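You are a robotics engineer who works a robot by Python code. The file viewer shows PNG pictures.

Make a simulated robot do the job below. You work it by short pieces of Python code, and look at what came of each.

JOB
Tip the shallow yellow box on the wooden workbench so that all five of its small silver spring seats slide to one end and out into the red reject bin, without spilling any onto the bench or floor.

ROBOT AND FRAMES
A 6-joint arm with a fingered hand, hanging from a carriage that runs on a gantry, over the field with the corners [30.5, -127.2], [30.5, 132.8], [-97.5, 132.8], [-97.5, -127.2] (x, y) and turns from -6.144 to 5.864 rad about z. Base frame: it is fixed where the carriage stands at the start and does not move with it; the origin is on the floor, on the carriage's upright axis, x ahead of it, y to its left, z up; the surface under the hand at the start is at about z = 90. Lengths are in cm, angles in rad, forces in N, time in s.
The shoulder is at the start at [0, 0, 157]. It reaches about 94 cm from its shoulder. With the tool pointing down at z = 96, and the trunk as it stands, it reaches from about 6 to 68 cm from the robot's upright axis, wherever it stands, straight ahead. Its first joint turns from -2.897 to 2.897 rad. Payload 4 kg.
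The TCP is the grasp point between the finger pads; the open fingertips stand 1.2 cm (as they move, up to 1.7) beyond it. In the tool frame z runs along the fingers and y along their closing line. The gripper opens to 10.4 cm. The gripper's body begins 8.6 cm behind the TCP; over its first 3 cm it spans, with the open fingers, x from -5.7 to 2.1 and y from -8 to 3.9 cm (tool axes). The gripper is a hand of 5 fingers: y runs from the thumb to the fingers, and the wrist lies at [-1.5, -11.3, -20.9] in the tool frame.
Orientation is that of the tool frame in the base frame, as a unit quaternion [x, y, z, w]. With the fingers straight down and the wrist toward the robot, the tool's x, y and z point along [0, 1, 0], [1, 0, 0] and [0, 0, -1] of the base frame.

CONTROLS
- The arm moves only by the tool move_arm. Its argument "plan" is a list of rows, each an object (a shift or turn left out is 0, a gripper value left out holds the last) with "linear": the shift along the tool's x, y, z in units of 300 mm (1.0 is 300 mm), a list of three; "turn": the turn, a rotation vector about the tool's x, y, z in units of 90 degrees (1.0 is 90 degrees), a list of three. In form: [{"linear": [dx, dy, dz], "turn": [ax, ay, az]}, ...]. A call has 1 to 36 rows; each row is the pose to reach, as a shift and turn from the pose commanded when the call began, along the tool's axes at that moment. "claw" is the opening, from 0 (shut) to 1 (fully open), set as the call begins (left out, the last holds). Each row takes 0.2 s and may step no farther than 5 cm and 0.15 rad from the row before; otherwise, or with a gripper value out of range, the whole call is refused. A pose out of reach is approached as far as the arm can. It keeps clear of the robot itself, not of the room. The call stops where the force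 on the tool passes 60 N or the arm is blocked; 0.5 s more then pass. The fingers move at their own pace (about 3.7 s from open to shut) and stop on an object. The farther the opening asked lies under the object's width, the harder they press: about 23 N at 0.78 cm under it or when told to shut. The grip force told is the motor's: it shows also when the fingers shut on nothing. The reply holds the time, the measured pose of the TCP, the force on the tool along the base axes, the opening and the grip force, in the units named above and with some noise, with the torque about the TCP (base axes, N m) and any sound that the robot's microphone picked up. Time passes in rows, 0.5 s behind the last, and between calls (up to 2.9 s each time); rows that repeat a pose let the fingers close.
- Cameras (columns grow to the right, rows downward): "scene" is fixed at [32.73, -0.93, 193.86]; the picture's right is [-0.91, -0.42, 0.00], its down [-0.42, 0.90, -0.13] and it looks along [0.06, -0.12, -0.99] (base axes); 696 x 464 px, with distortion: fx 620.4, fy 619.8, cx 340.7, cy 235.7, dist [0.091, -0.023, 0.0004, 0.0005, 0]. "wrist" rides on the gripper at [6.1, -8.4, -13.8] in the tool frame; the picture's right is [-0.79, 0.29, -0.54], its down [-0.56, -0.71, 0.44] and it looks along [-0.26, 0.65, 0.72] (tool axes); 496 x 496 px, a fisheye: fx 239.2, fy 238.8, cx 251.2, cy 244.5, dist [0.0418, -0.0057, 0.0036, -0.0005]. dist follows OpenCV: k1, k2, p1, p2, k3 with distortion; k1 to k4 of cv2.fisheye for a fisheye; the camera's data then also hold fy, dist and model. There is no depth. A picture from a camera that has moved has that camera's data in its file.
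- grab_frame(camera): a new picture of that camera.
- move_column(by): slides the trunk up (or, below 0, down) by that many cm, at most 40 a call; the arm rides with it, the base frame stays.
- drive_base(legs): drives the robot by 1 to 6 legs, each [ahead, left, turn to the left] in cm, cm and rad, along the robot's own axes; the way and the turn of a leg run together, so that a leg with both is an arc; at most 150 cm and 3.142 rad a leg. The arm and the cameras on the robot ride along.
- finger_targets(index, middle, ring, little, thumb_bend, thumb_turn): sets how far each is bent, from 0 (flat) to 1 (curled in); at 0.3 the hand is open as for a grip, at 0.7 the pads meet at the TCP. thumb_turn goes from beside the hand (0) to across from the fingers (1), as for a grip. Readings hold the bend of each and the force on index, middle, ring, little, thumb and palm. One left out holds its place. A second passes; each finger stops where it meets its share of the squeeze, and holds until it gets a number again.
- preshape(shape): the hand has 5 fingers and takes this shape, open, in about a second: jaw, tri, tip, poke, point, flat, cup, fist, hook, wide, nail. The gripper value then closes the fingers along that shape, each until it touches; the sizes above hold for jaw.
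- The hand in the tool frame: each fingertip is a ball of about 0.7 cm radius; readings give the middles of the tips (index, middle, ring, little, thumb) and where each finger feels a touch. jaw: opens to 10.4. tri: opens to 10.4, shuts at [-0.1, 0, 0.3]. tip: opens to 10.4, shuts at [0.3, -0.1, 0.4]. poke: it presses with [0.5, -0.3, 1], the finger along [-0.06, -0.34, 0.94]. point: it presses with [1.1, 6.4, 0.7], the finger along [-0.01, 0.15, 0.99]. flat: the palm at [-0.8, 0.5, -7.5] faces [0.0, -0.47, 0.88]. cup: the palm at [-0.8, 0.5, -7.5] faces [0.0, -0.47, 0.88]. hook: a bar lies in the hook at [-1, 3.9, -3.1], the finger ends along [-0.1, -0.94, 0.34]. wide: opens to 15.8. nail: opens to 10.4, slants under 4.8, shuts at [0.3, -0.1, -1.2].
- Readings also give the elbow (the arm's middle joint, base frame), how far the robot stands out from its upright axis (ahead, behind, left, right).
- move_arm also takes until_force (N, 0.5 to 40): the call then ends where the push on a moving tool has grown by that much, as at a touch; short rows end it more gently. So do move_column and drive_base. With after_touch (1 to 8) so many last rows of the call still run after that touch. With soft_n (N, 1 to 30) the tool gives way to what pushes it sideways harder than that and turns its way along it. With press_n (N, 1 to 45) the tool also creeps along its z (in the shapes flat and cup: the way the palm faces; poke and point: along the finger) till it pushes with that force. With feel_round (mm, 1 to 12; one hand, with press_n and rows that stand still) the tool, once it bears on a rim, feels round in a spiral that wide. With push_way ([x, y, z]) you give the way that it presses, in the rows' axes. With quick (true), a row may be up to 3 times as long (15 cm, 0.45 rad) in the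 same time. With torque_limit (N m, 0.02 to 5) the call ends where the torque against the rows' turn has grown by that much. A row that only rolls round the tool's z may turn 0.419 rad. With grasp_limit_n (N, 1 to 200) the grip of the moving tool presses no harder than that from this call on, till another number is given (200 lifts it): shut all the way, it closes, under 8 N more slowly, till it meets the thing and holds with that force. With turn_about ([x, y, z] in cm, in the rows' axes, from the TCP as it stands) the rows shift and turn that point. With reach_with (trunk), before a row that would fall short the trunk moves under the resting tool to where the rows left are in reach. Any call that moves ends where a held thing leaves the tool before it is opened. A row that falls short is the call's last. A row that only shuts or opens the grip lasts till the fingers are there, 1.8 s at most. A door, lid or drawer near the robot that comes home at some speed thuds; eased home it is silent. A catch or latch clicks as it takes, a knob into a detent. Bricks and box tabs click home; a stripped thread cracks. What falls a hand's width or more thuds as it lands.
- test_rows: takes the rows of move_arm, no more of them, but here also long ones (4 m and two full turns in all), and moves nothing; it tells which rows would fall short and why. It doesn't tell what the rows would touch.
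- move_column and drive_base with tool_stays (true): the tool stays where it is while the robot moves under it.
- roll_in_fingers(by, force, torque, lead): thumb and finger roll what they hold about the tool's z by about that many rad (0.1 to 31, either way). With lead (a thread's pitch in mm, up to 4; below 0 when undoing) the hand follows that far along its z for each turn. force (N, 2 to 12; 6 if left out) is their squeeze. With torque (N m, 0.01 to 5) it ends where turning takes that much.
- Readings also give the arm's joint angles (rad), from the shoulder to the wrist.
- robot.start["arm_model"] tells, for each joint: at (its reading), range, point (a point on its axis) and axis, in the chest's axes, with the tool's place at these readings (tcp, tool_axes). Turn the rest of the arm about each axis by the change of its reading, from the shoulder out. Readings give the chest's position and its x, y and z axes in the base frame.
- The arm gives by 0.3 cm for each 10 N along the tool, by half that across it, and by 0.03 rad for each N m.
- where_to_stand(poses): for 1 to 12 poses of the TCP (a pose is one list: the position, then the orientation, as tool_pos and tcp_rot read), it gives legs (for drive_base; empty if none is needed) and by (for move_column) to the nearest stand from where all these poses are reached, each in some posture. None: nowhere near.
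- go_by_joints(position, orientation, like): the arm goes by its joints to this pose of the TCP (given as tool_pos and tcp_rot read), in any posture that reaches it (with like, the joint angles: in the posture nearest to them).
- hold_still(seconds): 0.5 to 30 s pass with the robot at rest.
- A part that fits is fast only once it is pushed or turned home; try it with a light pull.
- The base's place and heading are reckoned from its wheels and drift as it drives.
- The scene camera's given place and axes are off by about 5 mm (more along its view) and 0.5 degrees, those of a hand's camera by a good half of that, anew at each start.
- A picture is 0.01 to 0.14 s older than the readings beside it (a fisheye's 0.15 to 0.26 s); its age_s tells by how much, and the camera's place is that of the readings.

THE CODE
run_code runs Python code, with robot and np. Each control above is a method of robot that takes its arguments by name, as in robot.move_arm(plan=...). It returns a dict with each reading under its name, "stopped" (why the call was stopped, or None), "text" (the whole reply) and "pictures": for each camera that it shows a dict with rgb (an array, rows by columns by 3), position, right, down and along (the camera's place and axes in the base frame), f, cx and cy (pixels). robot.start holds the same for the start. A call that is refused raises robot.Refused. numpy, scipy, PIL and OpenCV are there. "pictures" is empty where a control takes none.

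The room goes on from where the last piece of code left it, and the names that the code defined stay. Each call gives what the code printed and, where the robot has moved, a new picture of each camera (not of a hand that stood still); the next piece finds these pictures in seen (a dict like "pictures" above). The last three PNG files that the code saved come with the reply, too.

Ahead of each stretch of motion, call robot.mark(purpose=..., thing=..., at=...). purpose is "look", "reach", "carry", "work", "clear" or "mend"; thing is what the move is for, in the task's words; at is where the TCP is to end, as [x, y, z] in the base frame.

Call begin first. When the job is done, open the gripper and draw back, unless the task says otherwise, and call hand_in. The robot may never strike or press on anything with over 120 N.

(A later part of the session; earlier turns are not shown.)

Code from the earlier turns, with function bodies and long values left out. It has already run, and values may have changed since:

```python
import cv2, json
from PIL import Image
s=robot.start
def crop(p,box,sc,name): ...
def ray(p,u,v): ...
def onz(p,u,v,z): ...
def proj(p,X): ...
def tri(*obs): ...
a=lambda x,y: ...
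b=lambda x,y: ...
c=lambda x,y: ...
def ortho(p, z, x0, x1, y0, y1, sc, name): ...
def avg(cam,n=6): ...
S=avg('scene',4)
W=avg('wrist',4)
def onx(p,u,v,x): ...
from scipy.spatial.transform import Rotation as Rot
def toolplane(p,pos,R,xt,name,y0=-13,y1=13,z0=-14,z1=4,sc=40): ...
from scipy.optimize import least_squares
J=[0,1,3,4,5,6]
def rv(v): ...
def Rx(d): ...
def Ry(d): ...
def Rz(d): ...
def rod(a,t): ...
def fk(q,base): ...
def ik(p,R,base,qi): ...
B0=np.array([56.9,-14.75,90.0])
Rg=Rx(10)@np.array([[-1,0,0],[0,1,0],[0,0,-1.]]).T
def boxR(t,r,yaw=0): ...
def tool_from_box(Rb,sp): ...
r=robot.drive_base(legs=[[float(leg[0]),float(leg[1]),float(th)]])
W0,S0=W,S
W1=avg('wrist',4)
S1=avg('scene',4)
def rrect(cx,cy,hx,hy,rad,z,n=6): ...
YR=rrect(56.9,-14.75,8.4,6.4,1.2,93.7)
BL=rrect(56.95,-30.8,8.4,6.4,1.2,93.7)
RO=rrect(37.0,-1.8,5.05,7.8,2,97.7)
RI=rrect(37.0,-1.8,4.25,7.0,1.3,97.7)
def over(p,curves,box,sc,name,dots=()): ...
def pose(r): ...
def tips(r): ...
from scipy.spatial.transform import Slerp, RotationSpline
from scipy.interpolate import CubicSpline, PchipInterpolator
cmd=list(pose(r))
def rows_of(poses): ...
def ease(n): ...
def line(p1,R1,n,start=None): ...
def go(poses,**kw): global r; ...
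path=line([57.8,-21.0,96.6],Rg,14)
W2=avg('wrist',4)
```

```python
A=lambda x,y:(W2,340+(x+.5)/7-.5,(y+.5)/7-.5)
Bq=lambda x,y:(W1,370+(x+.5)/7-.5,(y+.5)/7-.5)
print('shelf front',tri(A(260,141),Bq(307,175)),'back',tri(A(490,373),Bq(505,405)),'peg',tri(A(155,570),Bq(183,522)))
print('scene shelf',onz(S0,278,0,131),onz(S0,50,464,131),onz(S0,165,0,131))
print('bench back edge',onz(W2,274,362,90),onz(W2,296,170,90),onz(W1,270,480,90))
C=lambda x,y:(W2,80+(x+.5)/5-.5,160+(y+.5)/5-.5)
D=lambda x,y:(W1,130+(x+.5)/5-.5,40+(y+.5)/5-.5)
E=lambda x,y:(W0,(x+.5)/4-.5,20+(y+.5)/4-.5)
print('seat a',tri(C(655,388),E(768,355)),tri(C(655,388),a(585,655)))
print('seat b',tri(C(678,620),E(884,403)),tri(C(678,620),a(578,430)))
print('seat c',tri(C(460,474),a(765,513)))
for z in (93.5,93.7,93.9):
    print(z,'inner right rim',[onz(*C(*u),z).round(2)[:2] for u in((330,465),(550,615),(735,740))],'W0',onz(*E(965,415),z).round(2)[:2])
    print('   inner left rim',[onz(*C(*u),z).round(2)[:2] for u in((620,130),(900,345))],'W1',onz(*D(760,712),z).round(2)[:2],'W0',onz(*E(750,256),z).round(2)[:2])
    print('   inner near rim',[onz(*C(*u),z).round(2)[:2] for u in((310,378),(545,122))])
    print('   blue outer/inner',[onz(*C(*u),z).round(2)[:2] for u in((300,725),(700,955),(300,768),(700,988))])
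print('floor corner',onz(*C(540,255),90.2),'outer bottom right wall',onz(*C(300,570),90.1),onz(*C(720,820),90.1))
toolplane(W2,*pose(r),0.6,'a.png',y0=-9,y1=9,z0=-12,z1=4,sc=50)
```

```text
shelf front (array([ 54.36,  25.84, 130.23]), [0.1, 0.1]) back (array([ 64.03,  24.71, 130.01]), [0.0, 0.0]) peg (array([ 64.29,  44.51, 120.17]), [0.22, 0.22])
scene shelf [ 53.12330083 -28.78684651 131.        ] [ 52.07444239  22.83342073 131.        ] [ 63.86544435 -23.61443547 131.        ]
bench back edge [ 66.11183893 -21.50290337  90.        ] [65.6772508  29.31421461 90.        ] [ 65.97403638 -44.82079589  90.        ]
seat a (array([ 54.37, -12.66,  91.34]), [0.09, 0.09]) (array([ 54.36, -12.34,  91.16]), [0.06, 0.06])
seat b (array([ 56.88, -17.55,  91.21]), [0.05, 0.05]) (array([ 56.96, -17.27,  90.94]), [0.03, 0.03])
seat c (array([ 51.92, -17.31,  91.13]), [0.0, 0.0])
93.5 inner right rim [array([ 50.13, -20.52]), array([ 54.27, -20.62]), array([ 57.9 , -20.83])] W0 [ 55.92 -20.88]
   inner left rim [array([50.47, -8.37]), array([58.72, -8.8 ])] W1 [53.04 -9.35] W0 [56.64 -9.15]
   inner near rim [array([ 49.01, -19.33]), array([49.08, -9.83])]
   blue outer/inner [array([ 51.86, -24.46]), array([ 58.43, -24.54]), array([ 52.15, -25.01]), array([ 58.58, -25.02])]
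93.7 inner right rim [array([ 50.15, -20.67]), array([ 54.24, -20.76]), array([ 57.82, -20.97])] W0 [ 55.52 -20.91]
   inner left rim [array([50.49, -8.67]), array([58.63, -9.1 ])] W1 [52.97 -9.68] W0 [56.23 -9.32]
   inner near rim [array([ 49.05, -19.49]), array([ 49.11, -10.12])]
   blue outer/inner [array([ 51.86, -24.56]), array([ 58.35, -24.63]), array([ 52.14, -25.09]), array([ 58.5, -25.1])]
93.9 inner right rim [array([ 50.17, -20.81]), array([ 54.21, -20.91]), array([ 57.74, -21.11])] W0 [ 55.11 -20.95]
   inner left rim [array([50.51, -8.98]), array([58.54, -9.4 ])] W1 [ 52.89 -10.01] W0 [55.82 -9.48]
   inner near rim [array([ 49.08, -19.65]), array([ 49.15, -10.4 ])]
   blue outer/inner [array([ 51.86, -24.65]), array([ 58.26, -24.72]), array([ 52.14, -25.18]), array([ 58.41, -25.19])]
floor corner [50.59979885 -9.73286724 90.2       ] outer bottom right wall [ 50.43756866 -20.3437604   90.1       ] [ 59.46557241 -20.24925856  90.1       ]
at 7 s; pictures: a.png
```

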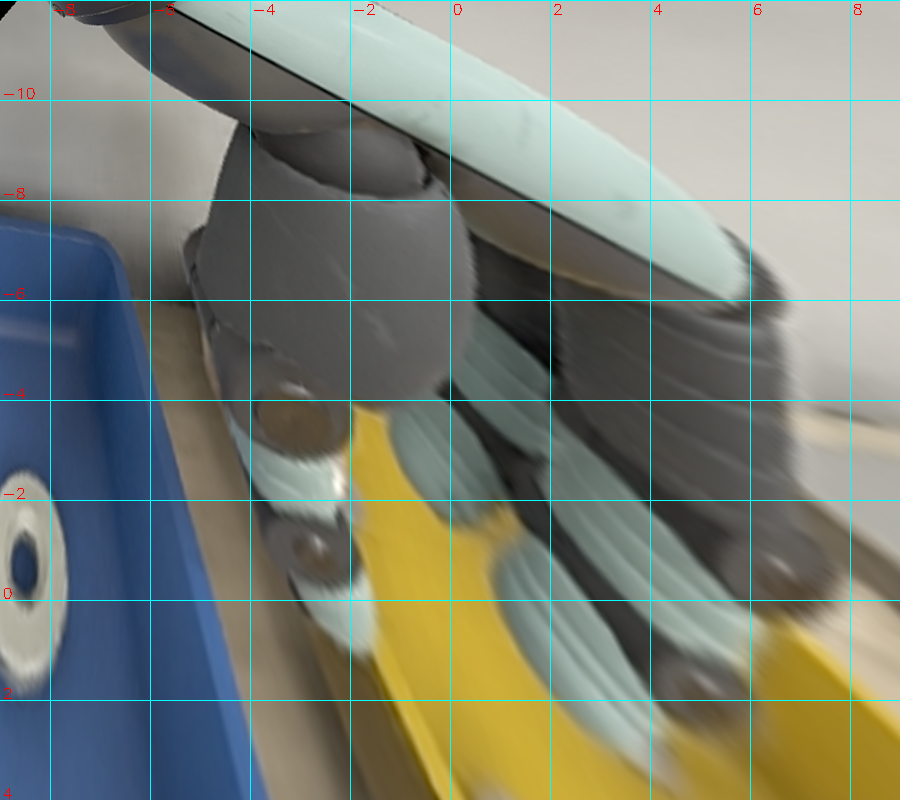

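```python
Rd=np.array([[-1,0,0],[0,1,0],[0,0,-1.]]).T
def spline(keys,n,start=None,ts=None):
    ks=[tuple(start or cmd)]+[(np.array(p,float),R) for p,R in keys]
    P=np.array([k[0] for k in ks]);Rs=Rot.from_matrix([k[1] for k in ks])
    if ts is None:
        d=np.linalg.norm(np.diff(P,axis=0),axis=1)+15*(Rs[1:]*Rs[:-1].inv()).magnitude()
        ts=np.r_[0,np.cumsum(d)]
    ts=np.array(ts)/ts[-1];f=PchipInterpolator(ts,P);g=RotationSpline(ts,Rs)
    return [(f(u),g(u).as_matrix()) for u in ease(n)]
Rg=Rx(7)@Rd;pg=np.array([56.6,-20.4,92.05])
robot.mark(purpose='reach',thing='shallow yellow box',at=pg.tolist())
go(spline([([57.0,-20.95,94.0],Rx(8)@Rd),(pg,Rg)],9),claw=1.6/10.4,until_force=6);
over(r['pictures']['wrist'],[YR,BL],(100,140,340,380),5,'a.png',[tips(r)])
```

```text
t: 9.9
tool_pos: [56.57, -20.35, 92.07]
tcp_rot: [-0.002, 0.998, 0.061, 0.0]
contact_force: [0.8, -0.4, 0.2]
wrist_torque: [0.04, 0.02, -0.02]
width: 1.61
gripper_force: 0.1
shape: jaw
bend: [0.64, 0.64, 0.64, 0.64, 0.64, 1.0]
finger forces: [0.0, 0.4, 0.0, 0.0, 0.1, 0.1]
fingertips: [[0.76, 1.5, 0.42], [-0.99, 1.51, 0.4], [-2.78, 1.49, 0.0], [-4.59, 1.59, -1.29], [0.09, -1.68, 0.25]]
touch: [-, [-0.51, 2.0, 0.91], -, -, -]
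joint angles: [1.117, 0.312, 0.0, 1.009, -0.908, -0.668, -0.288]
elbow: [36.26, -51.98, 122.59]
joints allow a turn about the tool's z of: [2.443, -0.524]
trunk travel left (down, up): [-52.0, 7.8]
robot x, y, heading: [22.73, -58.92, 1.591]
stands out: [43.1, 9.5, 9.5, 40.7]
chest position: [22.88, -59.17, 157.02]
chest axes: [[-0.0194, 0.9998, 0.0001], [-0.9998, -0.0194, -0.0001], [-0.0001, -0.0001, 1.0]]
stopped None err [-0.03  0.05  0.02] [-0.  -0.   0.2]
Traceback (most recent call last):
  File "code12", line 13, in <module>
    over(r['pictures']['wrist'],[YR,BL],(100,140,340,380),5,'a.png',[tips(r)])
         ~~~~~~~~~~~~~^^^^^^^^^
KeyError: 'wrist'
at 10 s; pictures: scene, wrist
```

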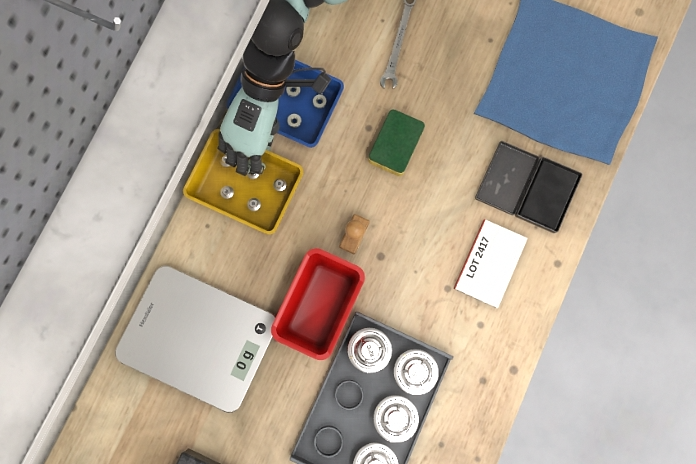

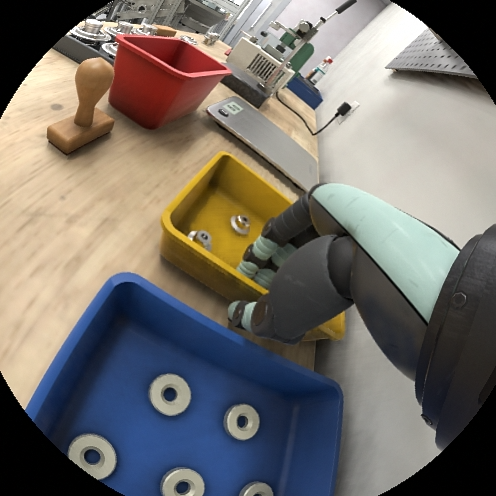

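```python
W3=avg('wrist',4);S3=avg('scene',4);r3=r
go([(cmd[0]+[0,-0.1,0],cmd[1])]*6,claw=0);
W4=avg('wrist',4);r4=r
over(W3,[YR,BL],(130,130,370,370),4,'a.png',[tips(r3)])
over(W4,[YR,BL],(130,130,370,370),4,'b.png',[tips(r)])
```

```text
t: 11.6
tool_pos: [56.55, -20.39, 92.03]
tcp_rot: [-0.002, 0.998, 0.061, 0.001]
contact_force: [-0.4, 0.2, 0.4]
mean force: [0.16, 0.05, 0.02]
wrist_torque: [0.03, -0.05, 0.05]
width: 0.0
gripper_force: 22.7
shape: jaw
bend: [0.7, 0.71, 0.71, 0.72, 0.69, 1.0]
finger forces: [11.6, 6.4, 2.9, 0.0, 20.8, 0.1]
fingertips: [[0.62, 0.65, 0.25], [-1.05, 0.33, 0.48], [-2.57, 0.19, 0.05], [-4.39, 0.17, -1.22], [-0.02, -0.73, 0.22]]
touch: [[0.65, 0.24, 0.36], [-0.93, 0.01, 0.39], [-2.47, -0.27, 0.02], -, [-0.03, -0.21, 0.18]]
joint angles: [1.119, 0.312, 0.0, 1.009, -0.908, -0.667, -0.29]
elbow: [36.22, -52.15, 122.26]
joints allow a turn about the tool's z of: [2.443, -0.524]
trunk travel left (down, up): [-52.0, 7.8]
robot x, y, heading: [22.73, -58.92, 1.591]
stands out: [42.2, 9.5, 9.5, 40.6]
chest position: [22.87, -59.18, 157.02]
chest axes: [[-0.0194, 0.9998, 0.0], [-0.9998, -0.0194, 0.0], [0.0, 0.0, 1.0]]
stopped None err [-0.05  0.11 -0.02] [-0.  -0.1  0.2]
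at 12 s; pictures: scene, wrist, a.png, b.png
```

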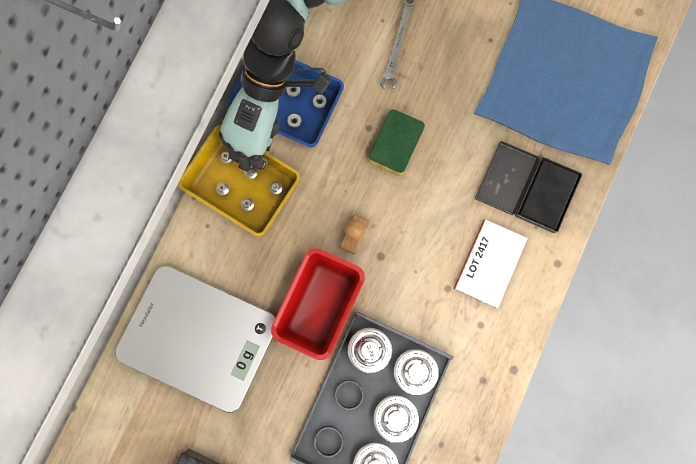

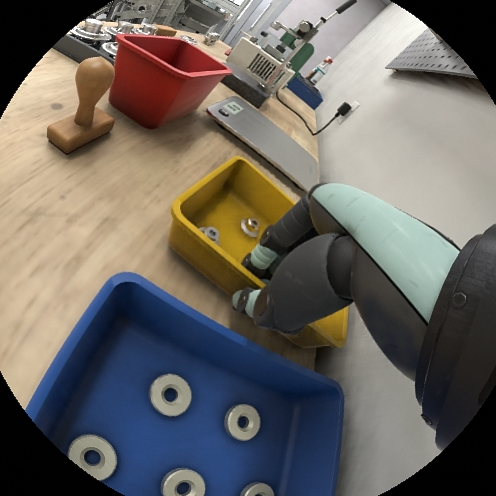

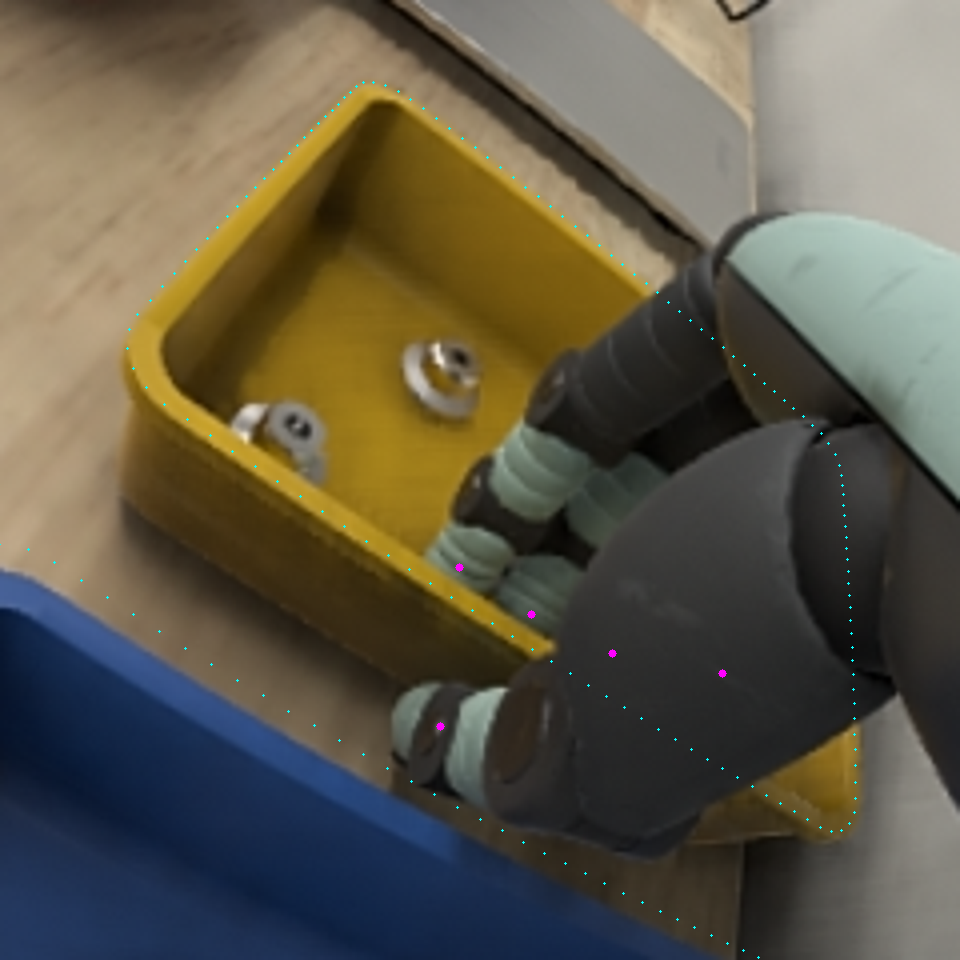

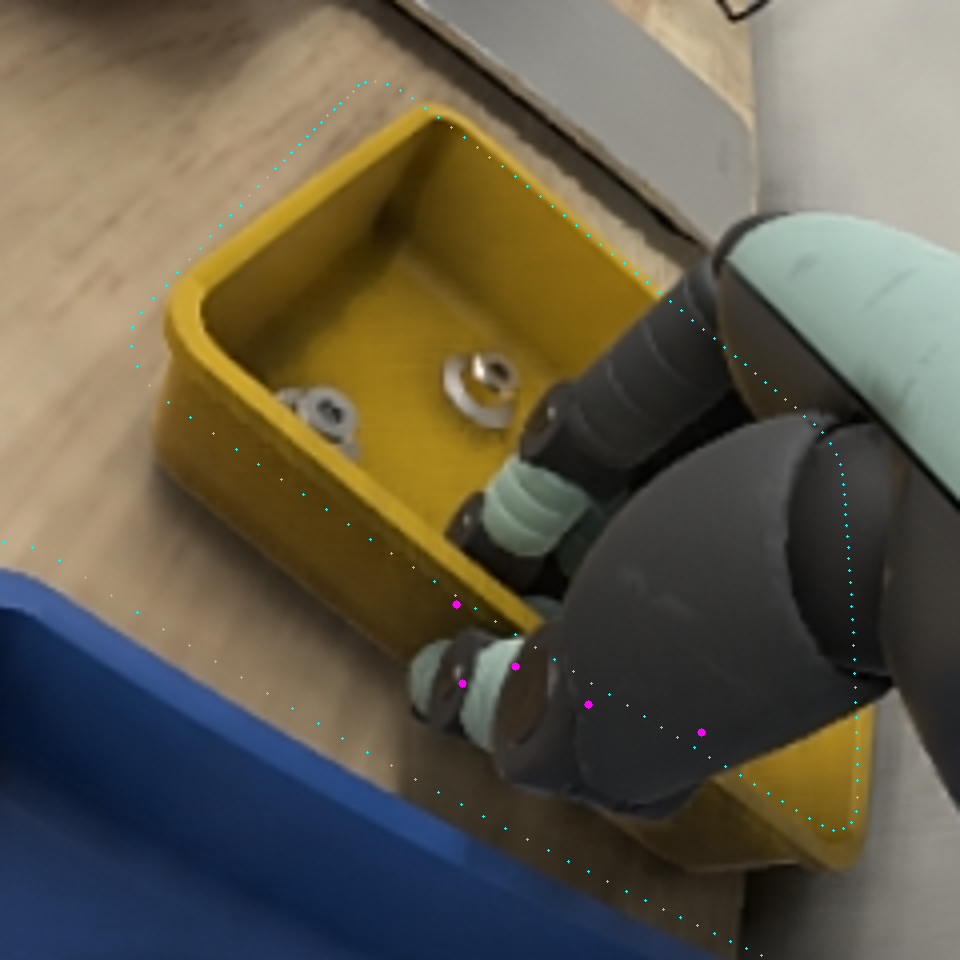

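```python
robot.mark(purpose='carry',thing='shallow yellow box',at=[46.5,-9.5,106])
go(spline([([56.0,-20.4,94.3],Rz(2)@Rx(8)@Rd),([53,-19.5,100.5],Rz(8)@Rx(15)@Rd)],10));
W5=avg('wrist',4);S5=avg('scene',4);r5=r
crop(W5,(130,130,370,370),4,'a.png')
```

```text
t: 14.1
tool_pos: [52.97, -19.55, 100.59]
tcp_rot: [-0.068, 0.989, 0.129, -0.008]
contact_force: [0.5, 0.1, -1.4]
wrist_torque: [-0.12, 0.04, 0.0]
width: 0.0
gripper_force: 23.2
shape: jaw
bend: [0.7, 0.71, 0.71, 0.71, 0.7, 1.0]
finger forces: [14.6, 6.0, 2.1, 0.4, 22.9, 0.1]
fingertips: [[0.6, 0.72, 0.32], [-1.05, 0.33, 0.48], [-2.57, 0.19, 0.05], [-4.43, 0.27, -1.19], [0.09, -0.62, 0.18]]
touch: [[0.67, 0.3, 0.35], [-0.84, 0.05, 0.2], [-2.57, -0.23, -0.11], [-4.19, -0.32, -1.24], [0.01, -0.16, 0.37]]
joint angles: [1.162, 0.272, 0.0, 1.293, -1.276, -0.663, -0.009]
elbow: [35.45, -53.58, 121.64]
joints allow a turn about the tool's z of: [1.92, -0.349]
trunk travel left (down, up): [-52.0, 7.8]
robot x, y, heading: [22.73, -58.92, 1.591]
stands out: [42.9, 9.4, 9.4, 39.3]
chest position: [22.88, -59.18, 157.02]
chest axes: [[-0.0194, 0.9998, 0.0], [-0.9998, -0.0194, 0.0], [0.0, 0.0, 1.0]]
stopped None err [-0.03 -0.05  0.09] [-0.1 -0.1 -0.1]
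at 14 s; pictures: scene, wrist, a.png
```

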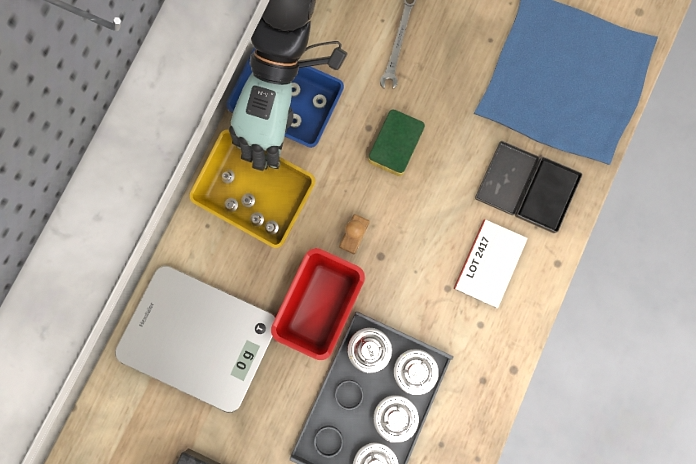

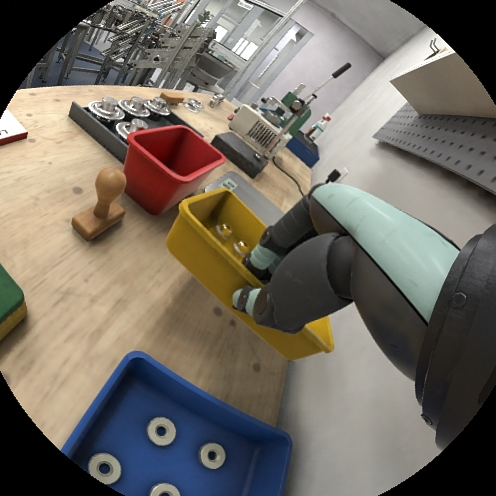

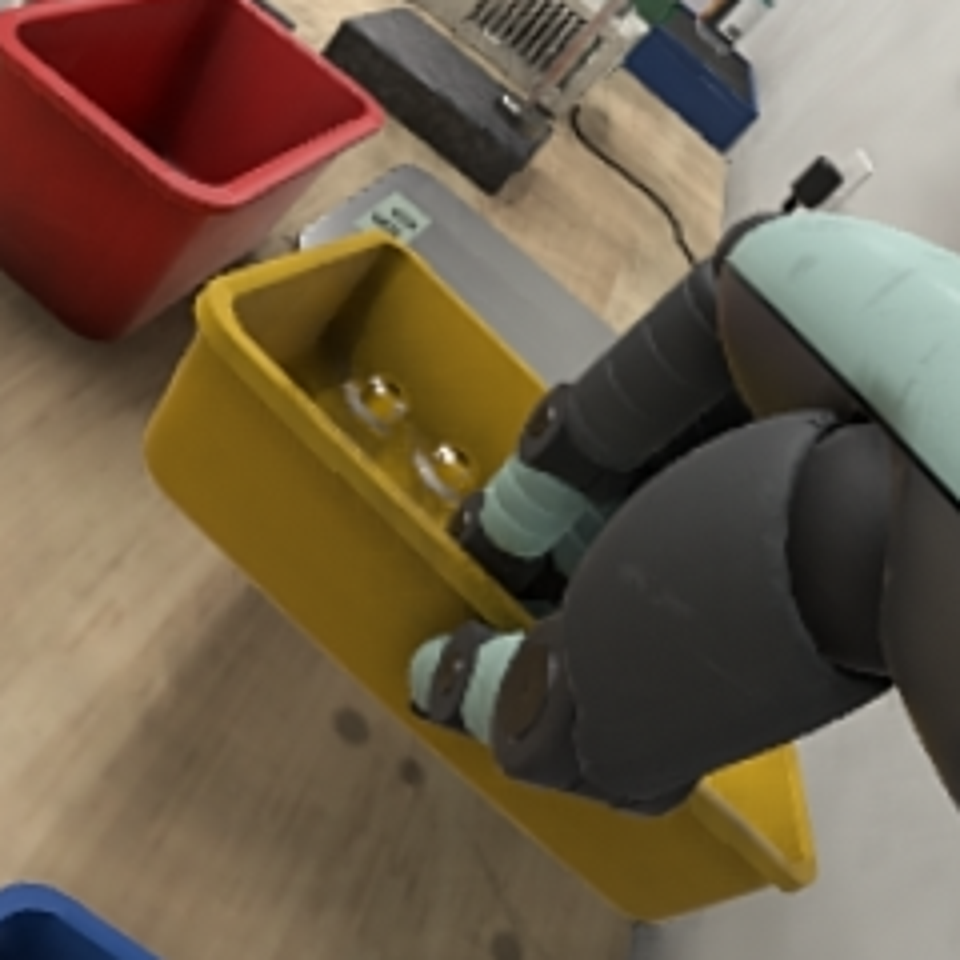

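```python
from scipy.spatial import ConvexHull
from scipy import ndimage as ndi
def ymask(p):
    im=np.asarray(p['rgb']).astype(np.uint8);h=cv2.cvtColor(im,cv2.COLOR_RGB2HSV)
    m=(h[...,0]>=17)&(h[...,0]<=30)&(h[...,1]>150)&(h[...,2]>35)
    m=ndi.binary_opening(m);l,n=ndi.label(m);sz=ndi.sum(m,l,range(1,n+1))
    return ndi.binary_fill_holes(np.isin(l,1+np.where(sz>150)[0]))
def cr(hx,hy,rad,z,n=6):
    return np.array([[sx*(hx-rad)+rad*np.cos(t),sy*(hy-rad)+rad*np.sin(t),z] for sx,sy,a0 in((1,1,0),(-1,1,90),(-1,-1,180),(1,-1,270)) for t in np.radians(np.linspace(a0,a0+90,n))])
BM=np.vstack([cr(8.2,6.2,1.0,3.65),cr(8.35,6.35,1.15,3.5),cr(8.35,6.35,1.15,3.3),cr(7.55,5.55,.8,.2),cr(7.35,5.35,.7,0)])
RIMI=rrect(0,0,7.85,5.85,.7,3.65);RIMO=rrect(0,0,8.35,6.35,1.15,3.5);BOT=rrect(0,0,7.55,5.55,.8,.15)
def hd(p,T,pts):
    uv=proj(p,BM@T[1].T+T[0]);eq=ConvexHull(uv).equations
    return (pts@eq[:,:2].T+eq[:,2]).max(1)
def corrS(p):
    p=dict(p);p['position']=p['position']+np.array([0.05,-0.3,0]);return p
def edgepts(p,T,lim):
    m=ymask(p);im=np.asarray(p['rgb']).astype(np.uint8);h=cv2.cvtColor(im,cv2.COLOR_RGB2HSV)
    hand=((h[...,2]<85)&(h[...,1]<60))|((h[...,0]>50)&(h[...,0]<100)&(h[...,1]>20))
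    hand=ndi.binary_dilation(ndi.binary_opening(hand),iterations=4)
    e=m&~ndi.binary_erosion(m)&~hand;v,u=np.nonzero(e);pts=np.stack([u,v],1).astype(float)
    return pts[np.abs(hd(p,T,pts))<lim]
def fitbox(pics,T0,lims=(25,8,3)):
    T=T0
    for lim in lims:
        E=[edgepts(p,T,lim) for p in pics];Tb=T
        mk=lambda x:(Tb[0]+x[:3],rv(x[3:]/10)@Tb[1])
        o=least_squares(lambda x:np.concatenate([hd(p,mk(x),e)+.5 for p,e in zip(pics,E)]+[.3*x]),np.zeros(6),loss='soft_l1',f_scale=1,diff_step=None)
        T=mk(o.x)
    print('n',[len(e) for e in E],'rms',np.sqrt(np.mean(o.fun**2)).round(2))
    return T
spout=np.array([-7.7,5.7,3.65])
def report(T,r):
    p,R=pose(r);rel=(R.T@(T[0]-p),R.T@T[1])
    print('box',T[0].round(2),'rotvec',np.degrees(Rot.from_matrix(T[1]).as_rotvec()).round(1),'up in box',T[1][2].round(2),'spout',(T[0]+T[1]@spout).round(2),'lowest',(BM@T[1].T+T[0])[:,2].min().round(2))
    print('TCP in box',(T[1].T@(p+R@[0,0,.3]-T[0])).round(2),'hand rel box',np.degrees(Rot.from_matrix(T[1].T@R@Rd.T).as_rotvec()).round(1))
    return rel
def show(Wp,Sp,T,wb=(110,110,370,370),sb=(180,110,400,370)):
    cs=[X@T[1].T+T[0] for X in(RIMI,RIMO,BOT)]
    over(Wp,cs+[RI],wb,4,'a.png');over(corrS(Sp),cs,sb,4,'b.png')
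T3=fitbox([W3,corrS(S3)],(B0+[0,-.3,0],np.eye(3)),(8,3));report(T3,r3)
Ri=Rx(-22);T5=fitbox([W5,corrS(S5)],(pose(r5)[0]-Ri@[-.3,-5.6,2],Ri));rel5=report(T5,r5)
show(W5,S5,T5)
```

```text
n [239, 249] rms 0.77
box [ 56.91 -14.99  90.21] rotvec [ 1.5 -0.7  0.6] up in box [0.01 0.03 1.  ] spout [49.11 -9.47 93.91] lowest 89.99
TCP in box [-0.37 -5.28  1.7 ] hand rel box [ 5.5  0.6 -0.4]
n [294, 265] rms 1.11
box [ 53.56 -14.26  96.86] rotvec [-10.2   3.3  -4.1] up in box [-0.05 -0.18  0.98] spout [46.5  -7.44 99.81] lowest 95.56
TCP in box [-0.37 -5.77  2.42] hand rel box [24.8 -2.5 12.4]
at 14 s; pictures: a.png, b.png
```

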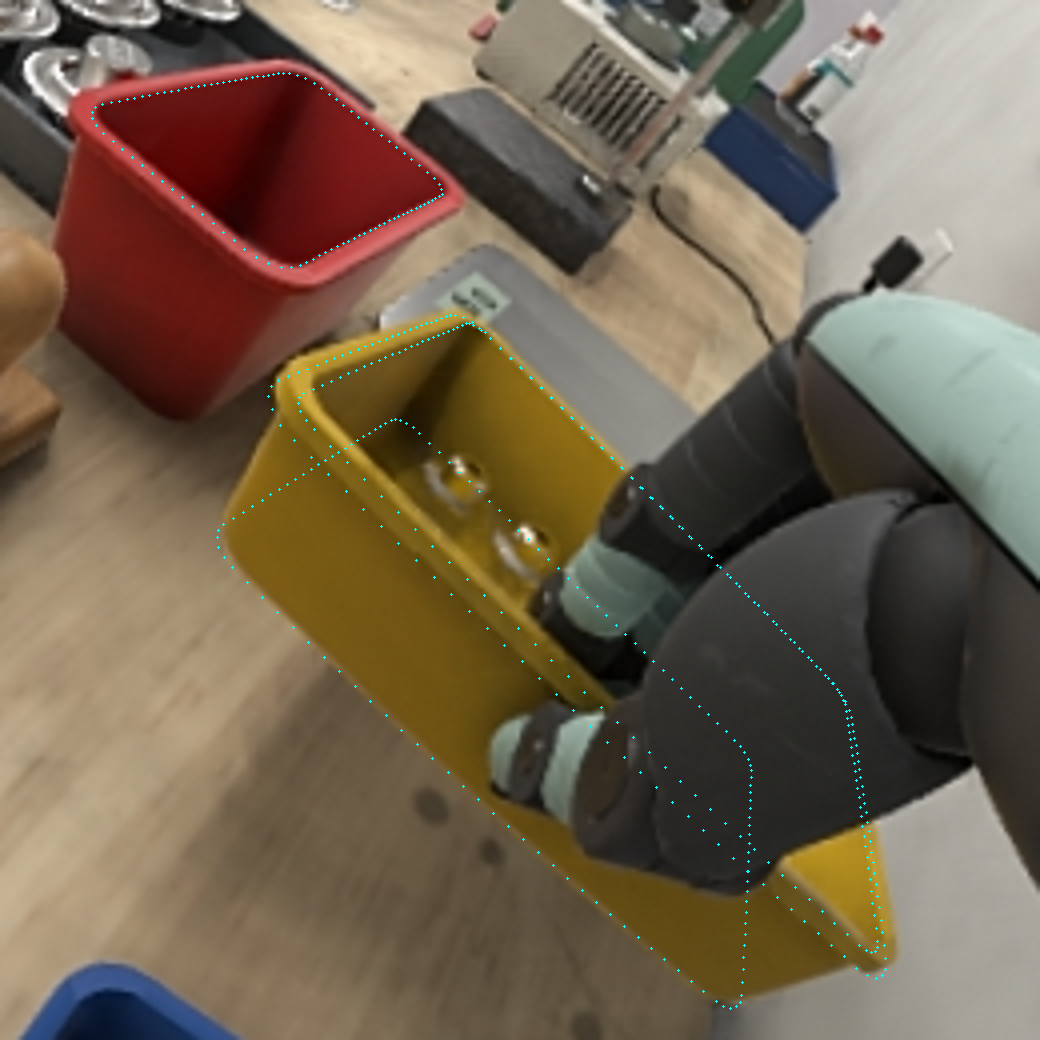

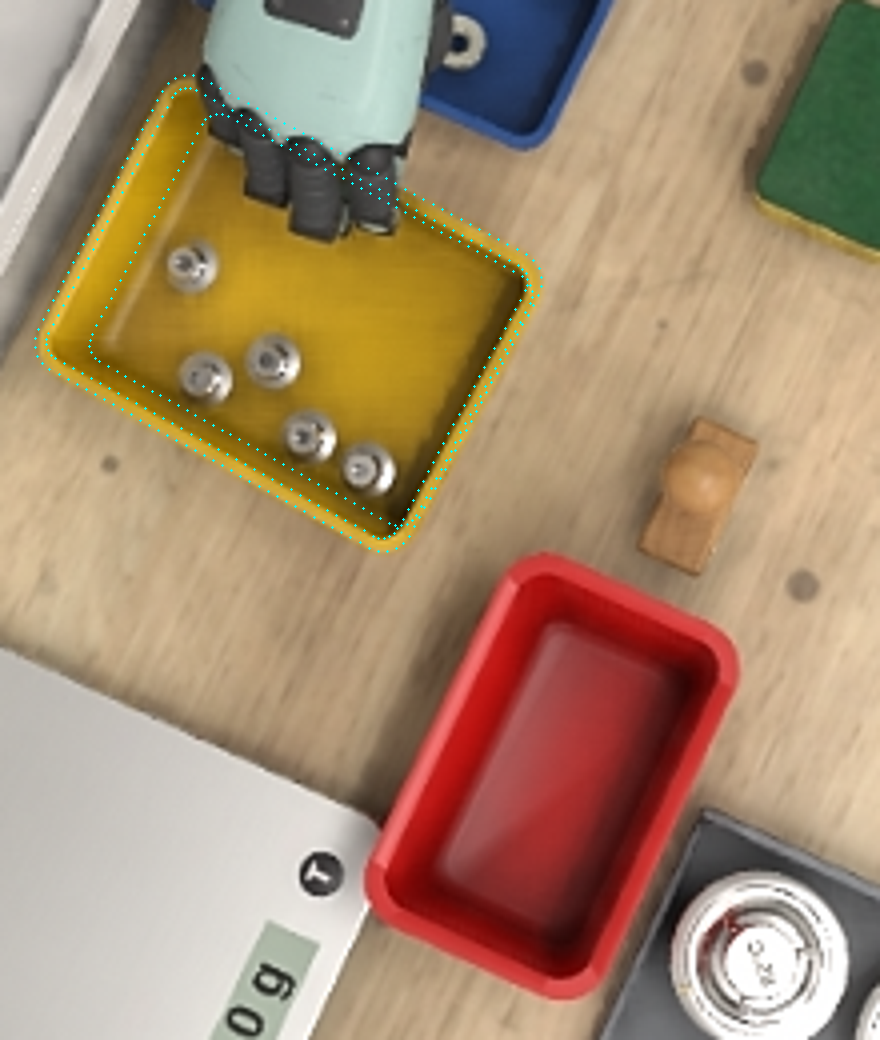

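```python
def setbox(H,dx):
    global BM,RIMI,RIMO,BOT,spout
    BM=np.vstack([cr(8.15,6.15,1.0,H),cr(8.33,6.33,1.15,H-.15),cr(8.33,6.33,1.15,H-.35),cr(8-dx,6-dx,.8,.2),cr(7.8-dx,5.8-dx,.7,0)])
    RIMI=rrect(0,0,7.85,5.85,.7,H);RIMO=rrect(0,0,8.33,6.33,1.15,H-.15);BOT=rrect(0,0,8-dx,6-dx,.8,.15);spout=np.array([-7.7,5.7,H])
def fitbox(pics,T0,tcp=None,lims=(25,8,3),rim=()):
    T=T0
    for lim in lims:
        E=[edgepts(p,T,lim) for p in pics];Tb=T
        mk=lambda x:(Tb[0]+x[:3],rv(x[3:]/10)@Tb[1])
        def f(x):
            t=mk(x);o=[hd(p,t,e)+.5 for p,e in zip(pics,E)]+[.3*x]
            if tcp is not None:o.append(np.array([8,25,8])*(t[1].T@(tcp-t[0])-[-.35,-5.6,2.0]))
            return np.concatenate(o)
        o=least_squares(f,np.zeros(6),loss='soft_l1',f_scale=2);T=mk(o.x)
    print('n',[len(e) for e in E],'rms',np.sqrt(np.mean(o.fun**2)).round(2),end=' ')
    return T
tc=lambda r:pose(r)[0]+pose(r)[1]@[0,0,.3]
for H,dx in((3.65,.6),(3.85,.45),(3.85,.6),(4.0,.6)):
    setbox(H,dx);print(H,dx)
    report(fitbox([W3,corrS(S3)],T3,None,(6,3)),r3);report(fitbox([W5,corrS(S5)],T5,tc(r5),(6,3)),r5)
w=lambda x,y:(W5,110+(x+.5)/4-.5,110+(y+.5)/4-.5);sc_=lambda x,y:(corrS(S5),180+(x+.5)/4-.5,110+(y+.5)/4-.5)
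print(tri(w(464,322),sc_(388,535)),tri(w(314,382),sc_(524,279)),tri(w(874,945),sc_(180,89)))
```

```text
3.65 0.6
n [257, 249] rms 1.02 box [ 56.93 -14.96  90.21] rotvec [ 2.2 -1.3  1. ] up in box [0.02 0.04 1.  ] spout [49.04 -9.54 93.9 ] lowest 89.85
TCP in box [-0.41 -5.29  1.78] hand rel box [ 4.8  1.2 -0.9]
n [299, 265] rms 1.23 box [ 53.54 -14.28  96.86] rotvec [-9.6  2.8 -4.3] up in box [-0.04 -0.17  0.98] spout [46.48 -7.46 99.82] lowest 95.71
TCP in box [-0.31 -5.73  2.5 ] hand rel box [24.2 -1.9 12.6]
3.85 0.45
n [243, 249] rms 0.7 box [ 56.88 -15.    90.08] rotvec [ 0.5 -0.1  0.6] up in box [0.   0.01 1.  ] spout [49.11 -9.42 93.96] lowest 90.02
TCP in box [-0.36 -5.29  1.74] hand rel box [ 6.5  0.1 -0.4]
n [309, 265] rms 1.02 box [ 53.49 -14.31  96.78] rotvec [-11.4   3.6  -4. ] up in box [-0.05 -0.2   0.98] spout [46.45 -7.4  99.83] lowest 95.34
TCP in box [-0.33 -5.79  2.41] hand rel box [25.9 -2.9 12.4]
3.85 0.6
n [259, 249] rms 0.9 box [ 56.9  -14.99  90.05] rotvec [ 1.1 -0.5  0.9] up in box [0.01 0.02 1.  ] spout [49.09 -9.48 93.94] lowest 89.88
TCP in box [-0.4  -5.29  1.83] hand rel box [ 5.9  0.5 -0.7]
n [317, 265] rms 1.04 box [ 53.49 -14.32  96.75] rotvec [-10.9   3.3  -4.2] up in box [-0.05 -0.19  0.98] spout [46.45 -7.42 99.82] lowest 95.42
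TCP in box [-0.31 -5.76  2.49] hand rel box [25.5 -2.6 12.5]
4.0 0.6
n [266, 249] rms 0.85 box [ 56.89 -15.01  89.93] rotvec [0.4 0.1 0.8] up in box [-0.    0.01  1.  ] spout [49.11 -9.44 93.97] lowest 89.89
TCP in box [-0.39 -5.29  1.88] hand rel box [ 6.6 -0.1 -0.6]
n [324, 265] rms 0.89 box [ 53.46 -14.35  96.66] rotvec [-11.7   3.6  -4.1] up in box [-0.05 -0.2   0.98] spout [46.44 -7.39 99.82] lowest 95.23
TCP in box [-0.31 -5.78  2.5 ] hand rel box [26.3 -2.9 12.5]
(array([46.39, -7.61, 99.78]), [0.17, 0.17]) (array([ 45.77, -18.35, 102.3 ]), [0.02, 0.02]) (array([ 61.03, -19.65, 101.15]), [0.05, 0.05])
at 14 s; pictures: none, as the robot has not moved
```

```python
setbox(4.0,.58);T5=fitbox([W5,corrS(S5)],T5,None,(6,3));rel=report(T5,r5)
def tfb(t,ro,sp,rel,yaw=0):
    Rb=boxR(t,ro,yaw);pb=np.array(sp)-Rb@spout;R=Rb@rel[1].T
    return pb-R@rel[0],R
RIMB=np.vstack([RO,RI,(rrect(37.0,-1.8,4.65,7.4,1.6,97.8))])+[0,-.2,0]
def check(path,rel,step=2):
    q=np.array(r['joint angles']);base=list(r['chest position'])+[r['robot x, y, heading'][2]];pv=tuple(cmd)
    eq=ConvexHull(BM).equations
    for i,(p,R) in enumerate(path):
        q,e=ik(p,R,base,q);pts=fk(q,base)[2];Rb=R@rel[1];pb=p+R@rel[0]
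        cl=(((RIMB-pb)@Rb)@eq[:,:3].T+eq[:,3]).max(1).min()
        if i%step==step-1 or i==len(path)-1: print(i,'tcp',p.round(1),'q',q[J].round(2),round(e,1),'J6',pts[4].round(0),'spout',(pb+Rb@spout).round(1),'tilt',round(np.degrees(np.arccos(Rb[2,2]))),'clr',round(cl,1),'camz',round((p+R@[6.1,-8.4,-13.8])[2]),'d',round(Rot.from_matrix(R@pv[1].T).magnitude(),3))
        pv=(p,R)
    print(robot.test_rows(plan=rows_of(path))['text'].split('\n')[0])
path=spline([tfb(5,12,(43.8,-4,103.3),rel,-2),tfb(20,15,(39.8,0.6,102.7),rel),tfb(55,22,(39.6,1.2,100.9),rel)],24,ts=[0,.25,.55,1])
check(path,rel)
```

```text
n [324, 265] rms 0.86 box [ 53.46 -14.33  96.65] rotvec [-11.7   3.6  -4. ] up in box [-0.05 -0.2   0.98] spout [46.44 -7.38 99.82] lowest 95.22
TCP in box [-0.31 -5.8   2.5 ] hand rel box [26.3 -2.9 12.4]
1 tcp [ 52.9 -19.2 101. ] q [ 1.15  0.27  1.31 -1.28 -0.67 -0.  ] 0.0 J6 [ 57. -35. 118.] spout [ 46.3  -7.1 100.2] tilt 12 clr 3.9 camz 112 d 0.009
3 tcp [ 52.5 -18.5 102.2] q [ 1.13  0.27  1.37 -1.28 -0.69  0.03] 0.0 J6 [ 56. -34. 120.] spout [ 45.7  -6.4 101.2] tilt 12 clr 3.7 camz 113 d 0.018
5 tcp [ 51.8 -17.2 103.9] q [ 1.08  0.26  1.44 -1.28 -0.73  0.06] 0.0 J6 [ 55. -33. 122.] spout [ 44.9  -5.3 102.5] tilt 12 clr 3.4 camz 115 d 0.026
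7 tcp [ 50.8 -15.6 105.2] q [ 1.02  0.25  1.51 -1.25 -0.77  0.05] 0.0 J6 [ 53. -31. 123.] spout [ 43.7  -3.9 103.3] tilt 13 clr 3.0 camz 116 d 0.036
9 tcp [ 49.3 -13.3 106.1] q [ 0.92  0.24  1.57 -1.15 -0.84 -0.01] 0.0 J6 [ 50. -28. 124.] spout [ 42.   -1.8 103.4] tilt 16 clr 2.4 camz 116 d 0.05
11 tcp [ 47.6 -10.9 106.7] q [ 0.81  0.23  1.61 -1.01 -0.92 -0.13] 0.0 J6 [ 47. -26. 125.] spout [ 40.3   0.2 102.9] tilt 22 clr 1.8 camz 117 d 0.064
13 tcp [ 46.6  -9.6 107.5] q [ 0.71  0.21  1.67 -0.84 -1.   -0.31] 0.0 J6 [ 44. -24. 127.] spout [ 39.3   1.  102.4] tilt 29 clr 1.5 camz 117 d 0.077
15 tcp [ 45.8  -8.6 108.3] q [ 0.59  0.18  1.73 -0.59 -1.07 -0.59] 0.0 J6 [ 41. -22. 127.] spout [ 38.9   1.4 101.8] tilt 38 clr 1.4 camz 117 d 0.08
17 tcp [ 45.3  -8.  109.1] q [ 0.48  0.15  1.76 -0.27 -1.1  -0.92] 0.0 J6 [ 39. -22. 128.] spout [ 38.9   1.5 101.3] tilt 46 clr 1.4 camz 117 d 0.072
19 tcp [ 45.   -7.7 109.7] q [ 0.38  0.14  1.78 -0.01 -1.1  -1.19] 0.0 J6 [ 37. -21. 128.] spout [ 39.2   1.5 101.1] tilt 52 clr 1.5 camz 117 d 0.055
21 tcp [ 44.9  -7.6 110.1] q [ 0.32  0.13  1.78  0.15 -1.09 -1.37] 0.0 J6 [ 36. -21. 128.] spout [ 39.5   1.3 100.9] tilt 56 clr 1.8 camz 117 d 0.033
23 tcp [ 44.8  -7.6 110.2] q [ 0.3   0.13  1.79  0.2  -1.08 -1.42] 0.0 J6 [ 36. -21. 128.] spout [ 39.6   1.2 100.9] tilt 58 clr 1.9 camz 117 d 0.007
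every row is in reach
at 14 s; pictures: scene, wrist
```

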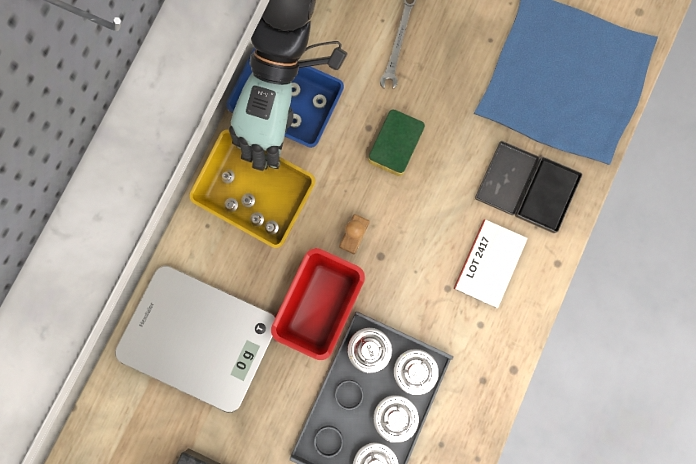

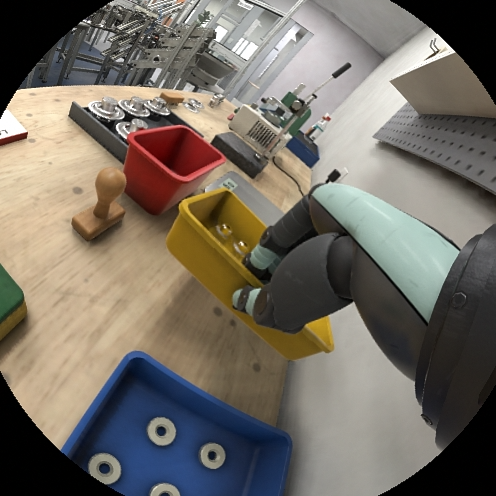

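```python
def boxpath(keys,ts,n,rel,us=None):
    p,R=cmd;Rb=R@rel[1];sp=p+R@rel[0]+Rb@spout
    yw,ro,t=Rot.from_matrix(Rb).as_euler('ZXY',degrees=True)
    K=np.array([[-t,-ro,*sp,yw]]+[[k[0],k[1],*k[2],k[3]] for k in keys],float)
    f=PchipInterpolator(ts,K)
    return [tfb(k[0],k[1],k[2:5],rel,k[5]) for k in f(ease(n) if us is None else us)]
path=boxpath([(5,12,(43.8,-4,103.2),-2),(20,15,(39.8,0.7,103.1),0),(54,21,(39.5,1.2,101.2),0)],[0,.25,.55,1],23,rel)
check(path,rel,4)
robot.mark(purpose='carry',thing='shallow yellow box',at=path[-1][0].round(1).tolist())
go(path)
W6=avg('wrist',3);S6=avg('scene',3);r6=r
p,R=pose(r);T6=fitbox([W6,corrS(S6)],(p+R@rel[0],R@rel[1]));rel6=report(T6,r)
show(W6,S6,T6,sb=(190,130,410,380))
```

```text
3 tcp [ 52.4 -18.4 102.4] q [ 1.13  0.27  1.37 -1.28 -0.69  0.03] 0.0 J6 [ 56. -34. 120.] spout [ 45.7  -6.3 101.3] tilt 12 clr 3.7 camz 113 d 0.019
7 tcp [ 50.5 -15.2 105.2] q [ 1.01  0.25  1.52 -1.23 -0.78  0.04] 0.0 J6 [ 52. -31. 123.] spout [ 43.4  -3.5 103.2] tilt 14 clr 2.8 camz 116 d 0.042
11 tcp [ 47.2 -10.3 107.3] q [ 0.78  0.23  1.63 -0.98 -0.95 -0.16] 0.0 J6 [ 46. -25. 126.] spout [ 39.8   0.6 103.1] tilt 24 clr 1.9 camz 117 d 0.067
15 tcp [ 46.3  -9.  109.2] q [ 0.59  0.17  1.76 -0.57 -1.09 -0.62] 0.0 J6 [ 41. -23. 128.] spout [ 39.6   1.1 102.5] tilt 39 clr 2.2 camz 118 d 0.075
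19 tcp [ 45.2  -8.  110.1] q [ 0.38  0.13  1.8   0.01 -1.1  -1.21] 0.0 J6 [ 37. -22. 128.] spout [ 39.5   1.2 101.5] tilt 53 clr 2.1 camz 117 d 0.052
22 tcp [ 44.8  -7.8 110.3] q [ 0.32  0.12  1.8   0.16 -1.07 -1.37] 0.0 J6 [ 36. -21. 128.] spout [ 39.5   1.2 101.2] tilt 57 clr 2.1 camz 117 d 0.009
every row is in reach
t: 19.4
tool_pos: [44.87, -7.81, 110.17]
tcp_rot: [-0.281, 0.864, -0.004, 0.419]
contact_force: [-0.2, 0.1, -2.0]
wrist_torque: [-0.05, 0.0, -0.03]
width: 0.0
gripper_force: 23.1
shape: jaw
bend: [0.7, 0.71, 0.71, 0.72, 0.7, 1.0]
finger forces: [13.9, 6.4, 2.6, 1.4, 24.1, 0.0]
fingertips: [[0.61, 0.61, 0.42], [-1.05, 0.33, 0.48], [-2.55, 0.31, 0.0], [-4.44, 0.21, -1.24], [0.0, -0.68, 0.16]]
touch: [[0.76, 0.15, 0.33], [-0.92, -0.02, 0.23], [-2.56, -0.18, -0.1], [-4.3, -0.39, -1.17], [-0.08, -0.23, 0.28]]
joint angles: [0.321, 0.12, 0.0, 1.801, 0.155, -1.075, -1.375]
elbow: [25.35, -51.49, 120.17]
joints allow a turn about the tool's z of: [1.92, -0.349]
trunk travel left (down, up): [-52.0, 7.8]
robot x, y, heading: [22.73, -58.92, 1.591]
stands out: [55.3, 9.4, 9.4, 25.3]
chest position: [22.87, -59.19, 157.02]
chest axes: [[-0.0194, 0.9998, -0.0002], [-0.9998, -0.0194, 0.0], [0.0, 0.0002, 1.0]]
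stopped None err [ 0.03 -0.03 -0.11] [-0.  -0.1  0.2]
n [339, 213] rms 1.31 box [ 46.66  -2.59 106.88] rotvec [-15.7 -52.4  15.3] up in box [ 0.74 -0.34  0.58] spout [ 38.32   0.58 101.56] lowest 99.88
TCP in box [-0.39 -5.7   2.45] hand rel box [20.7 -3.   9.6]
at 19 s; pictures: scene, wrist, a.png, b.png
```

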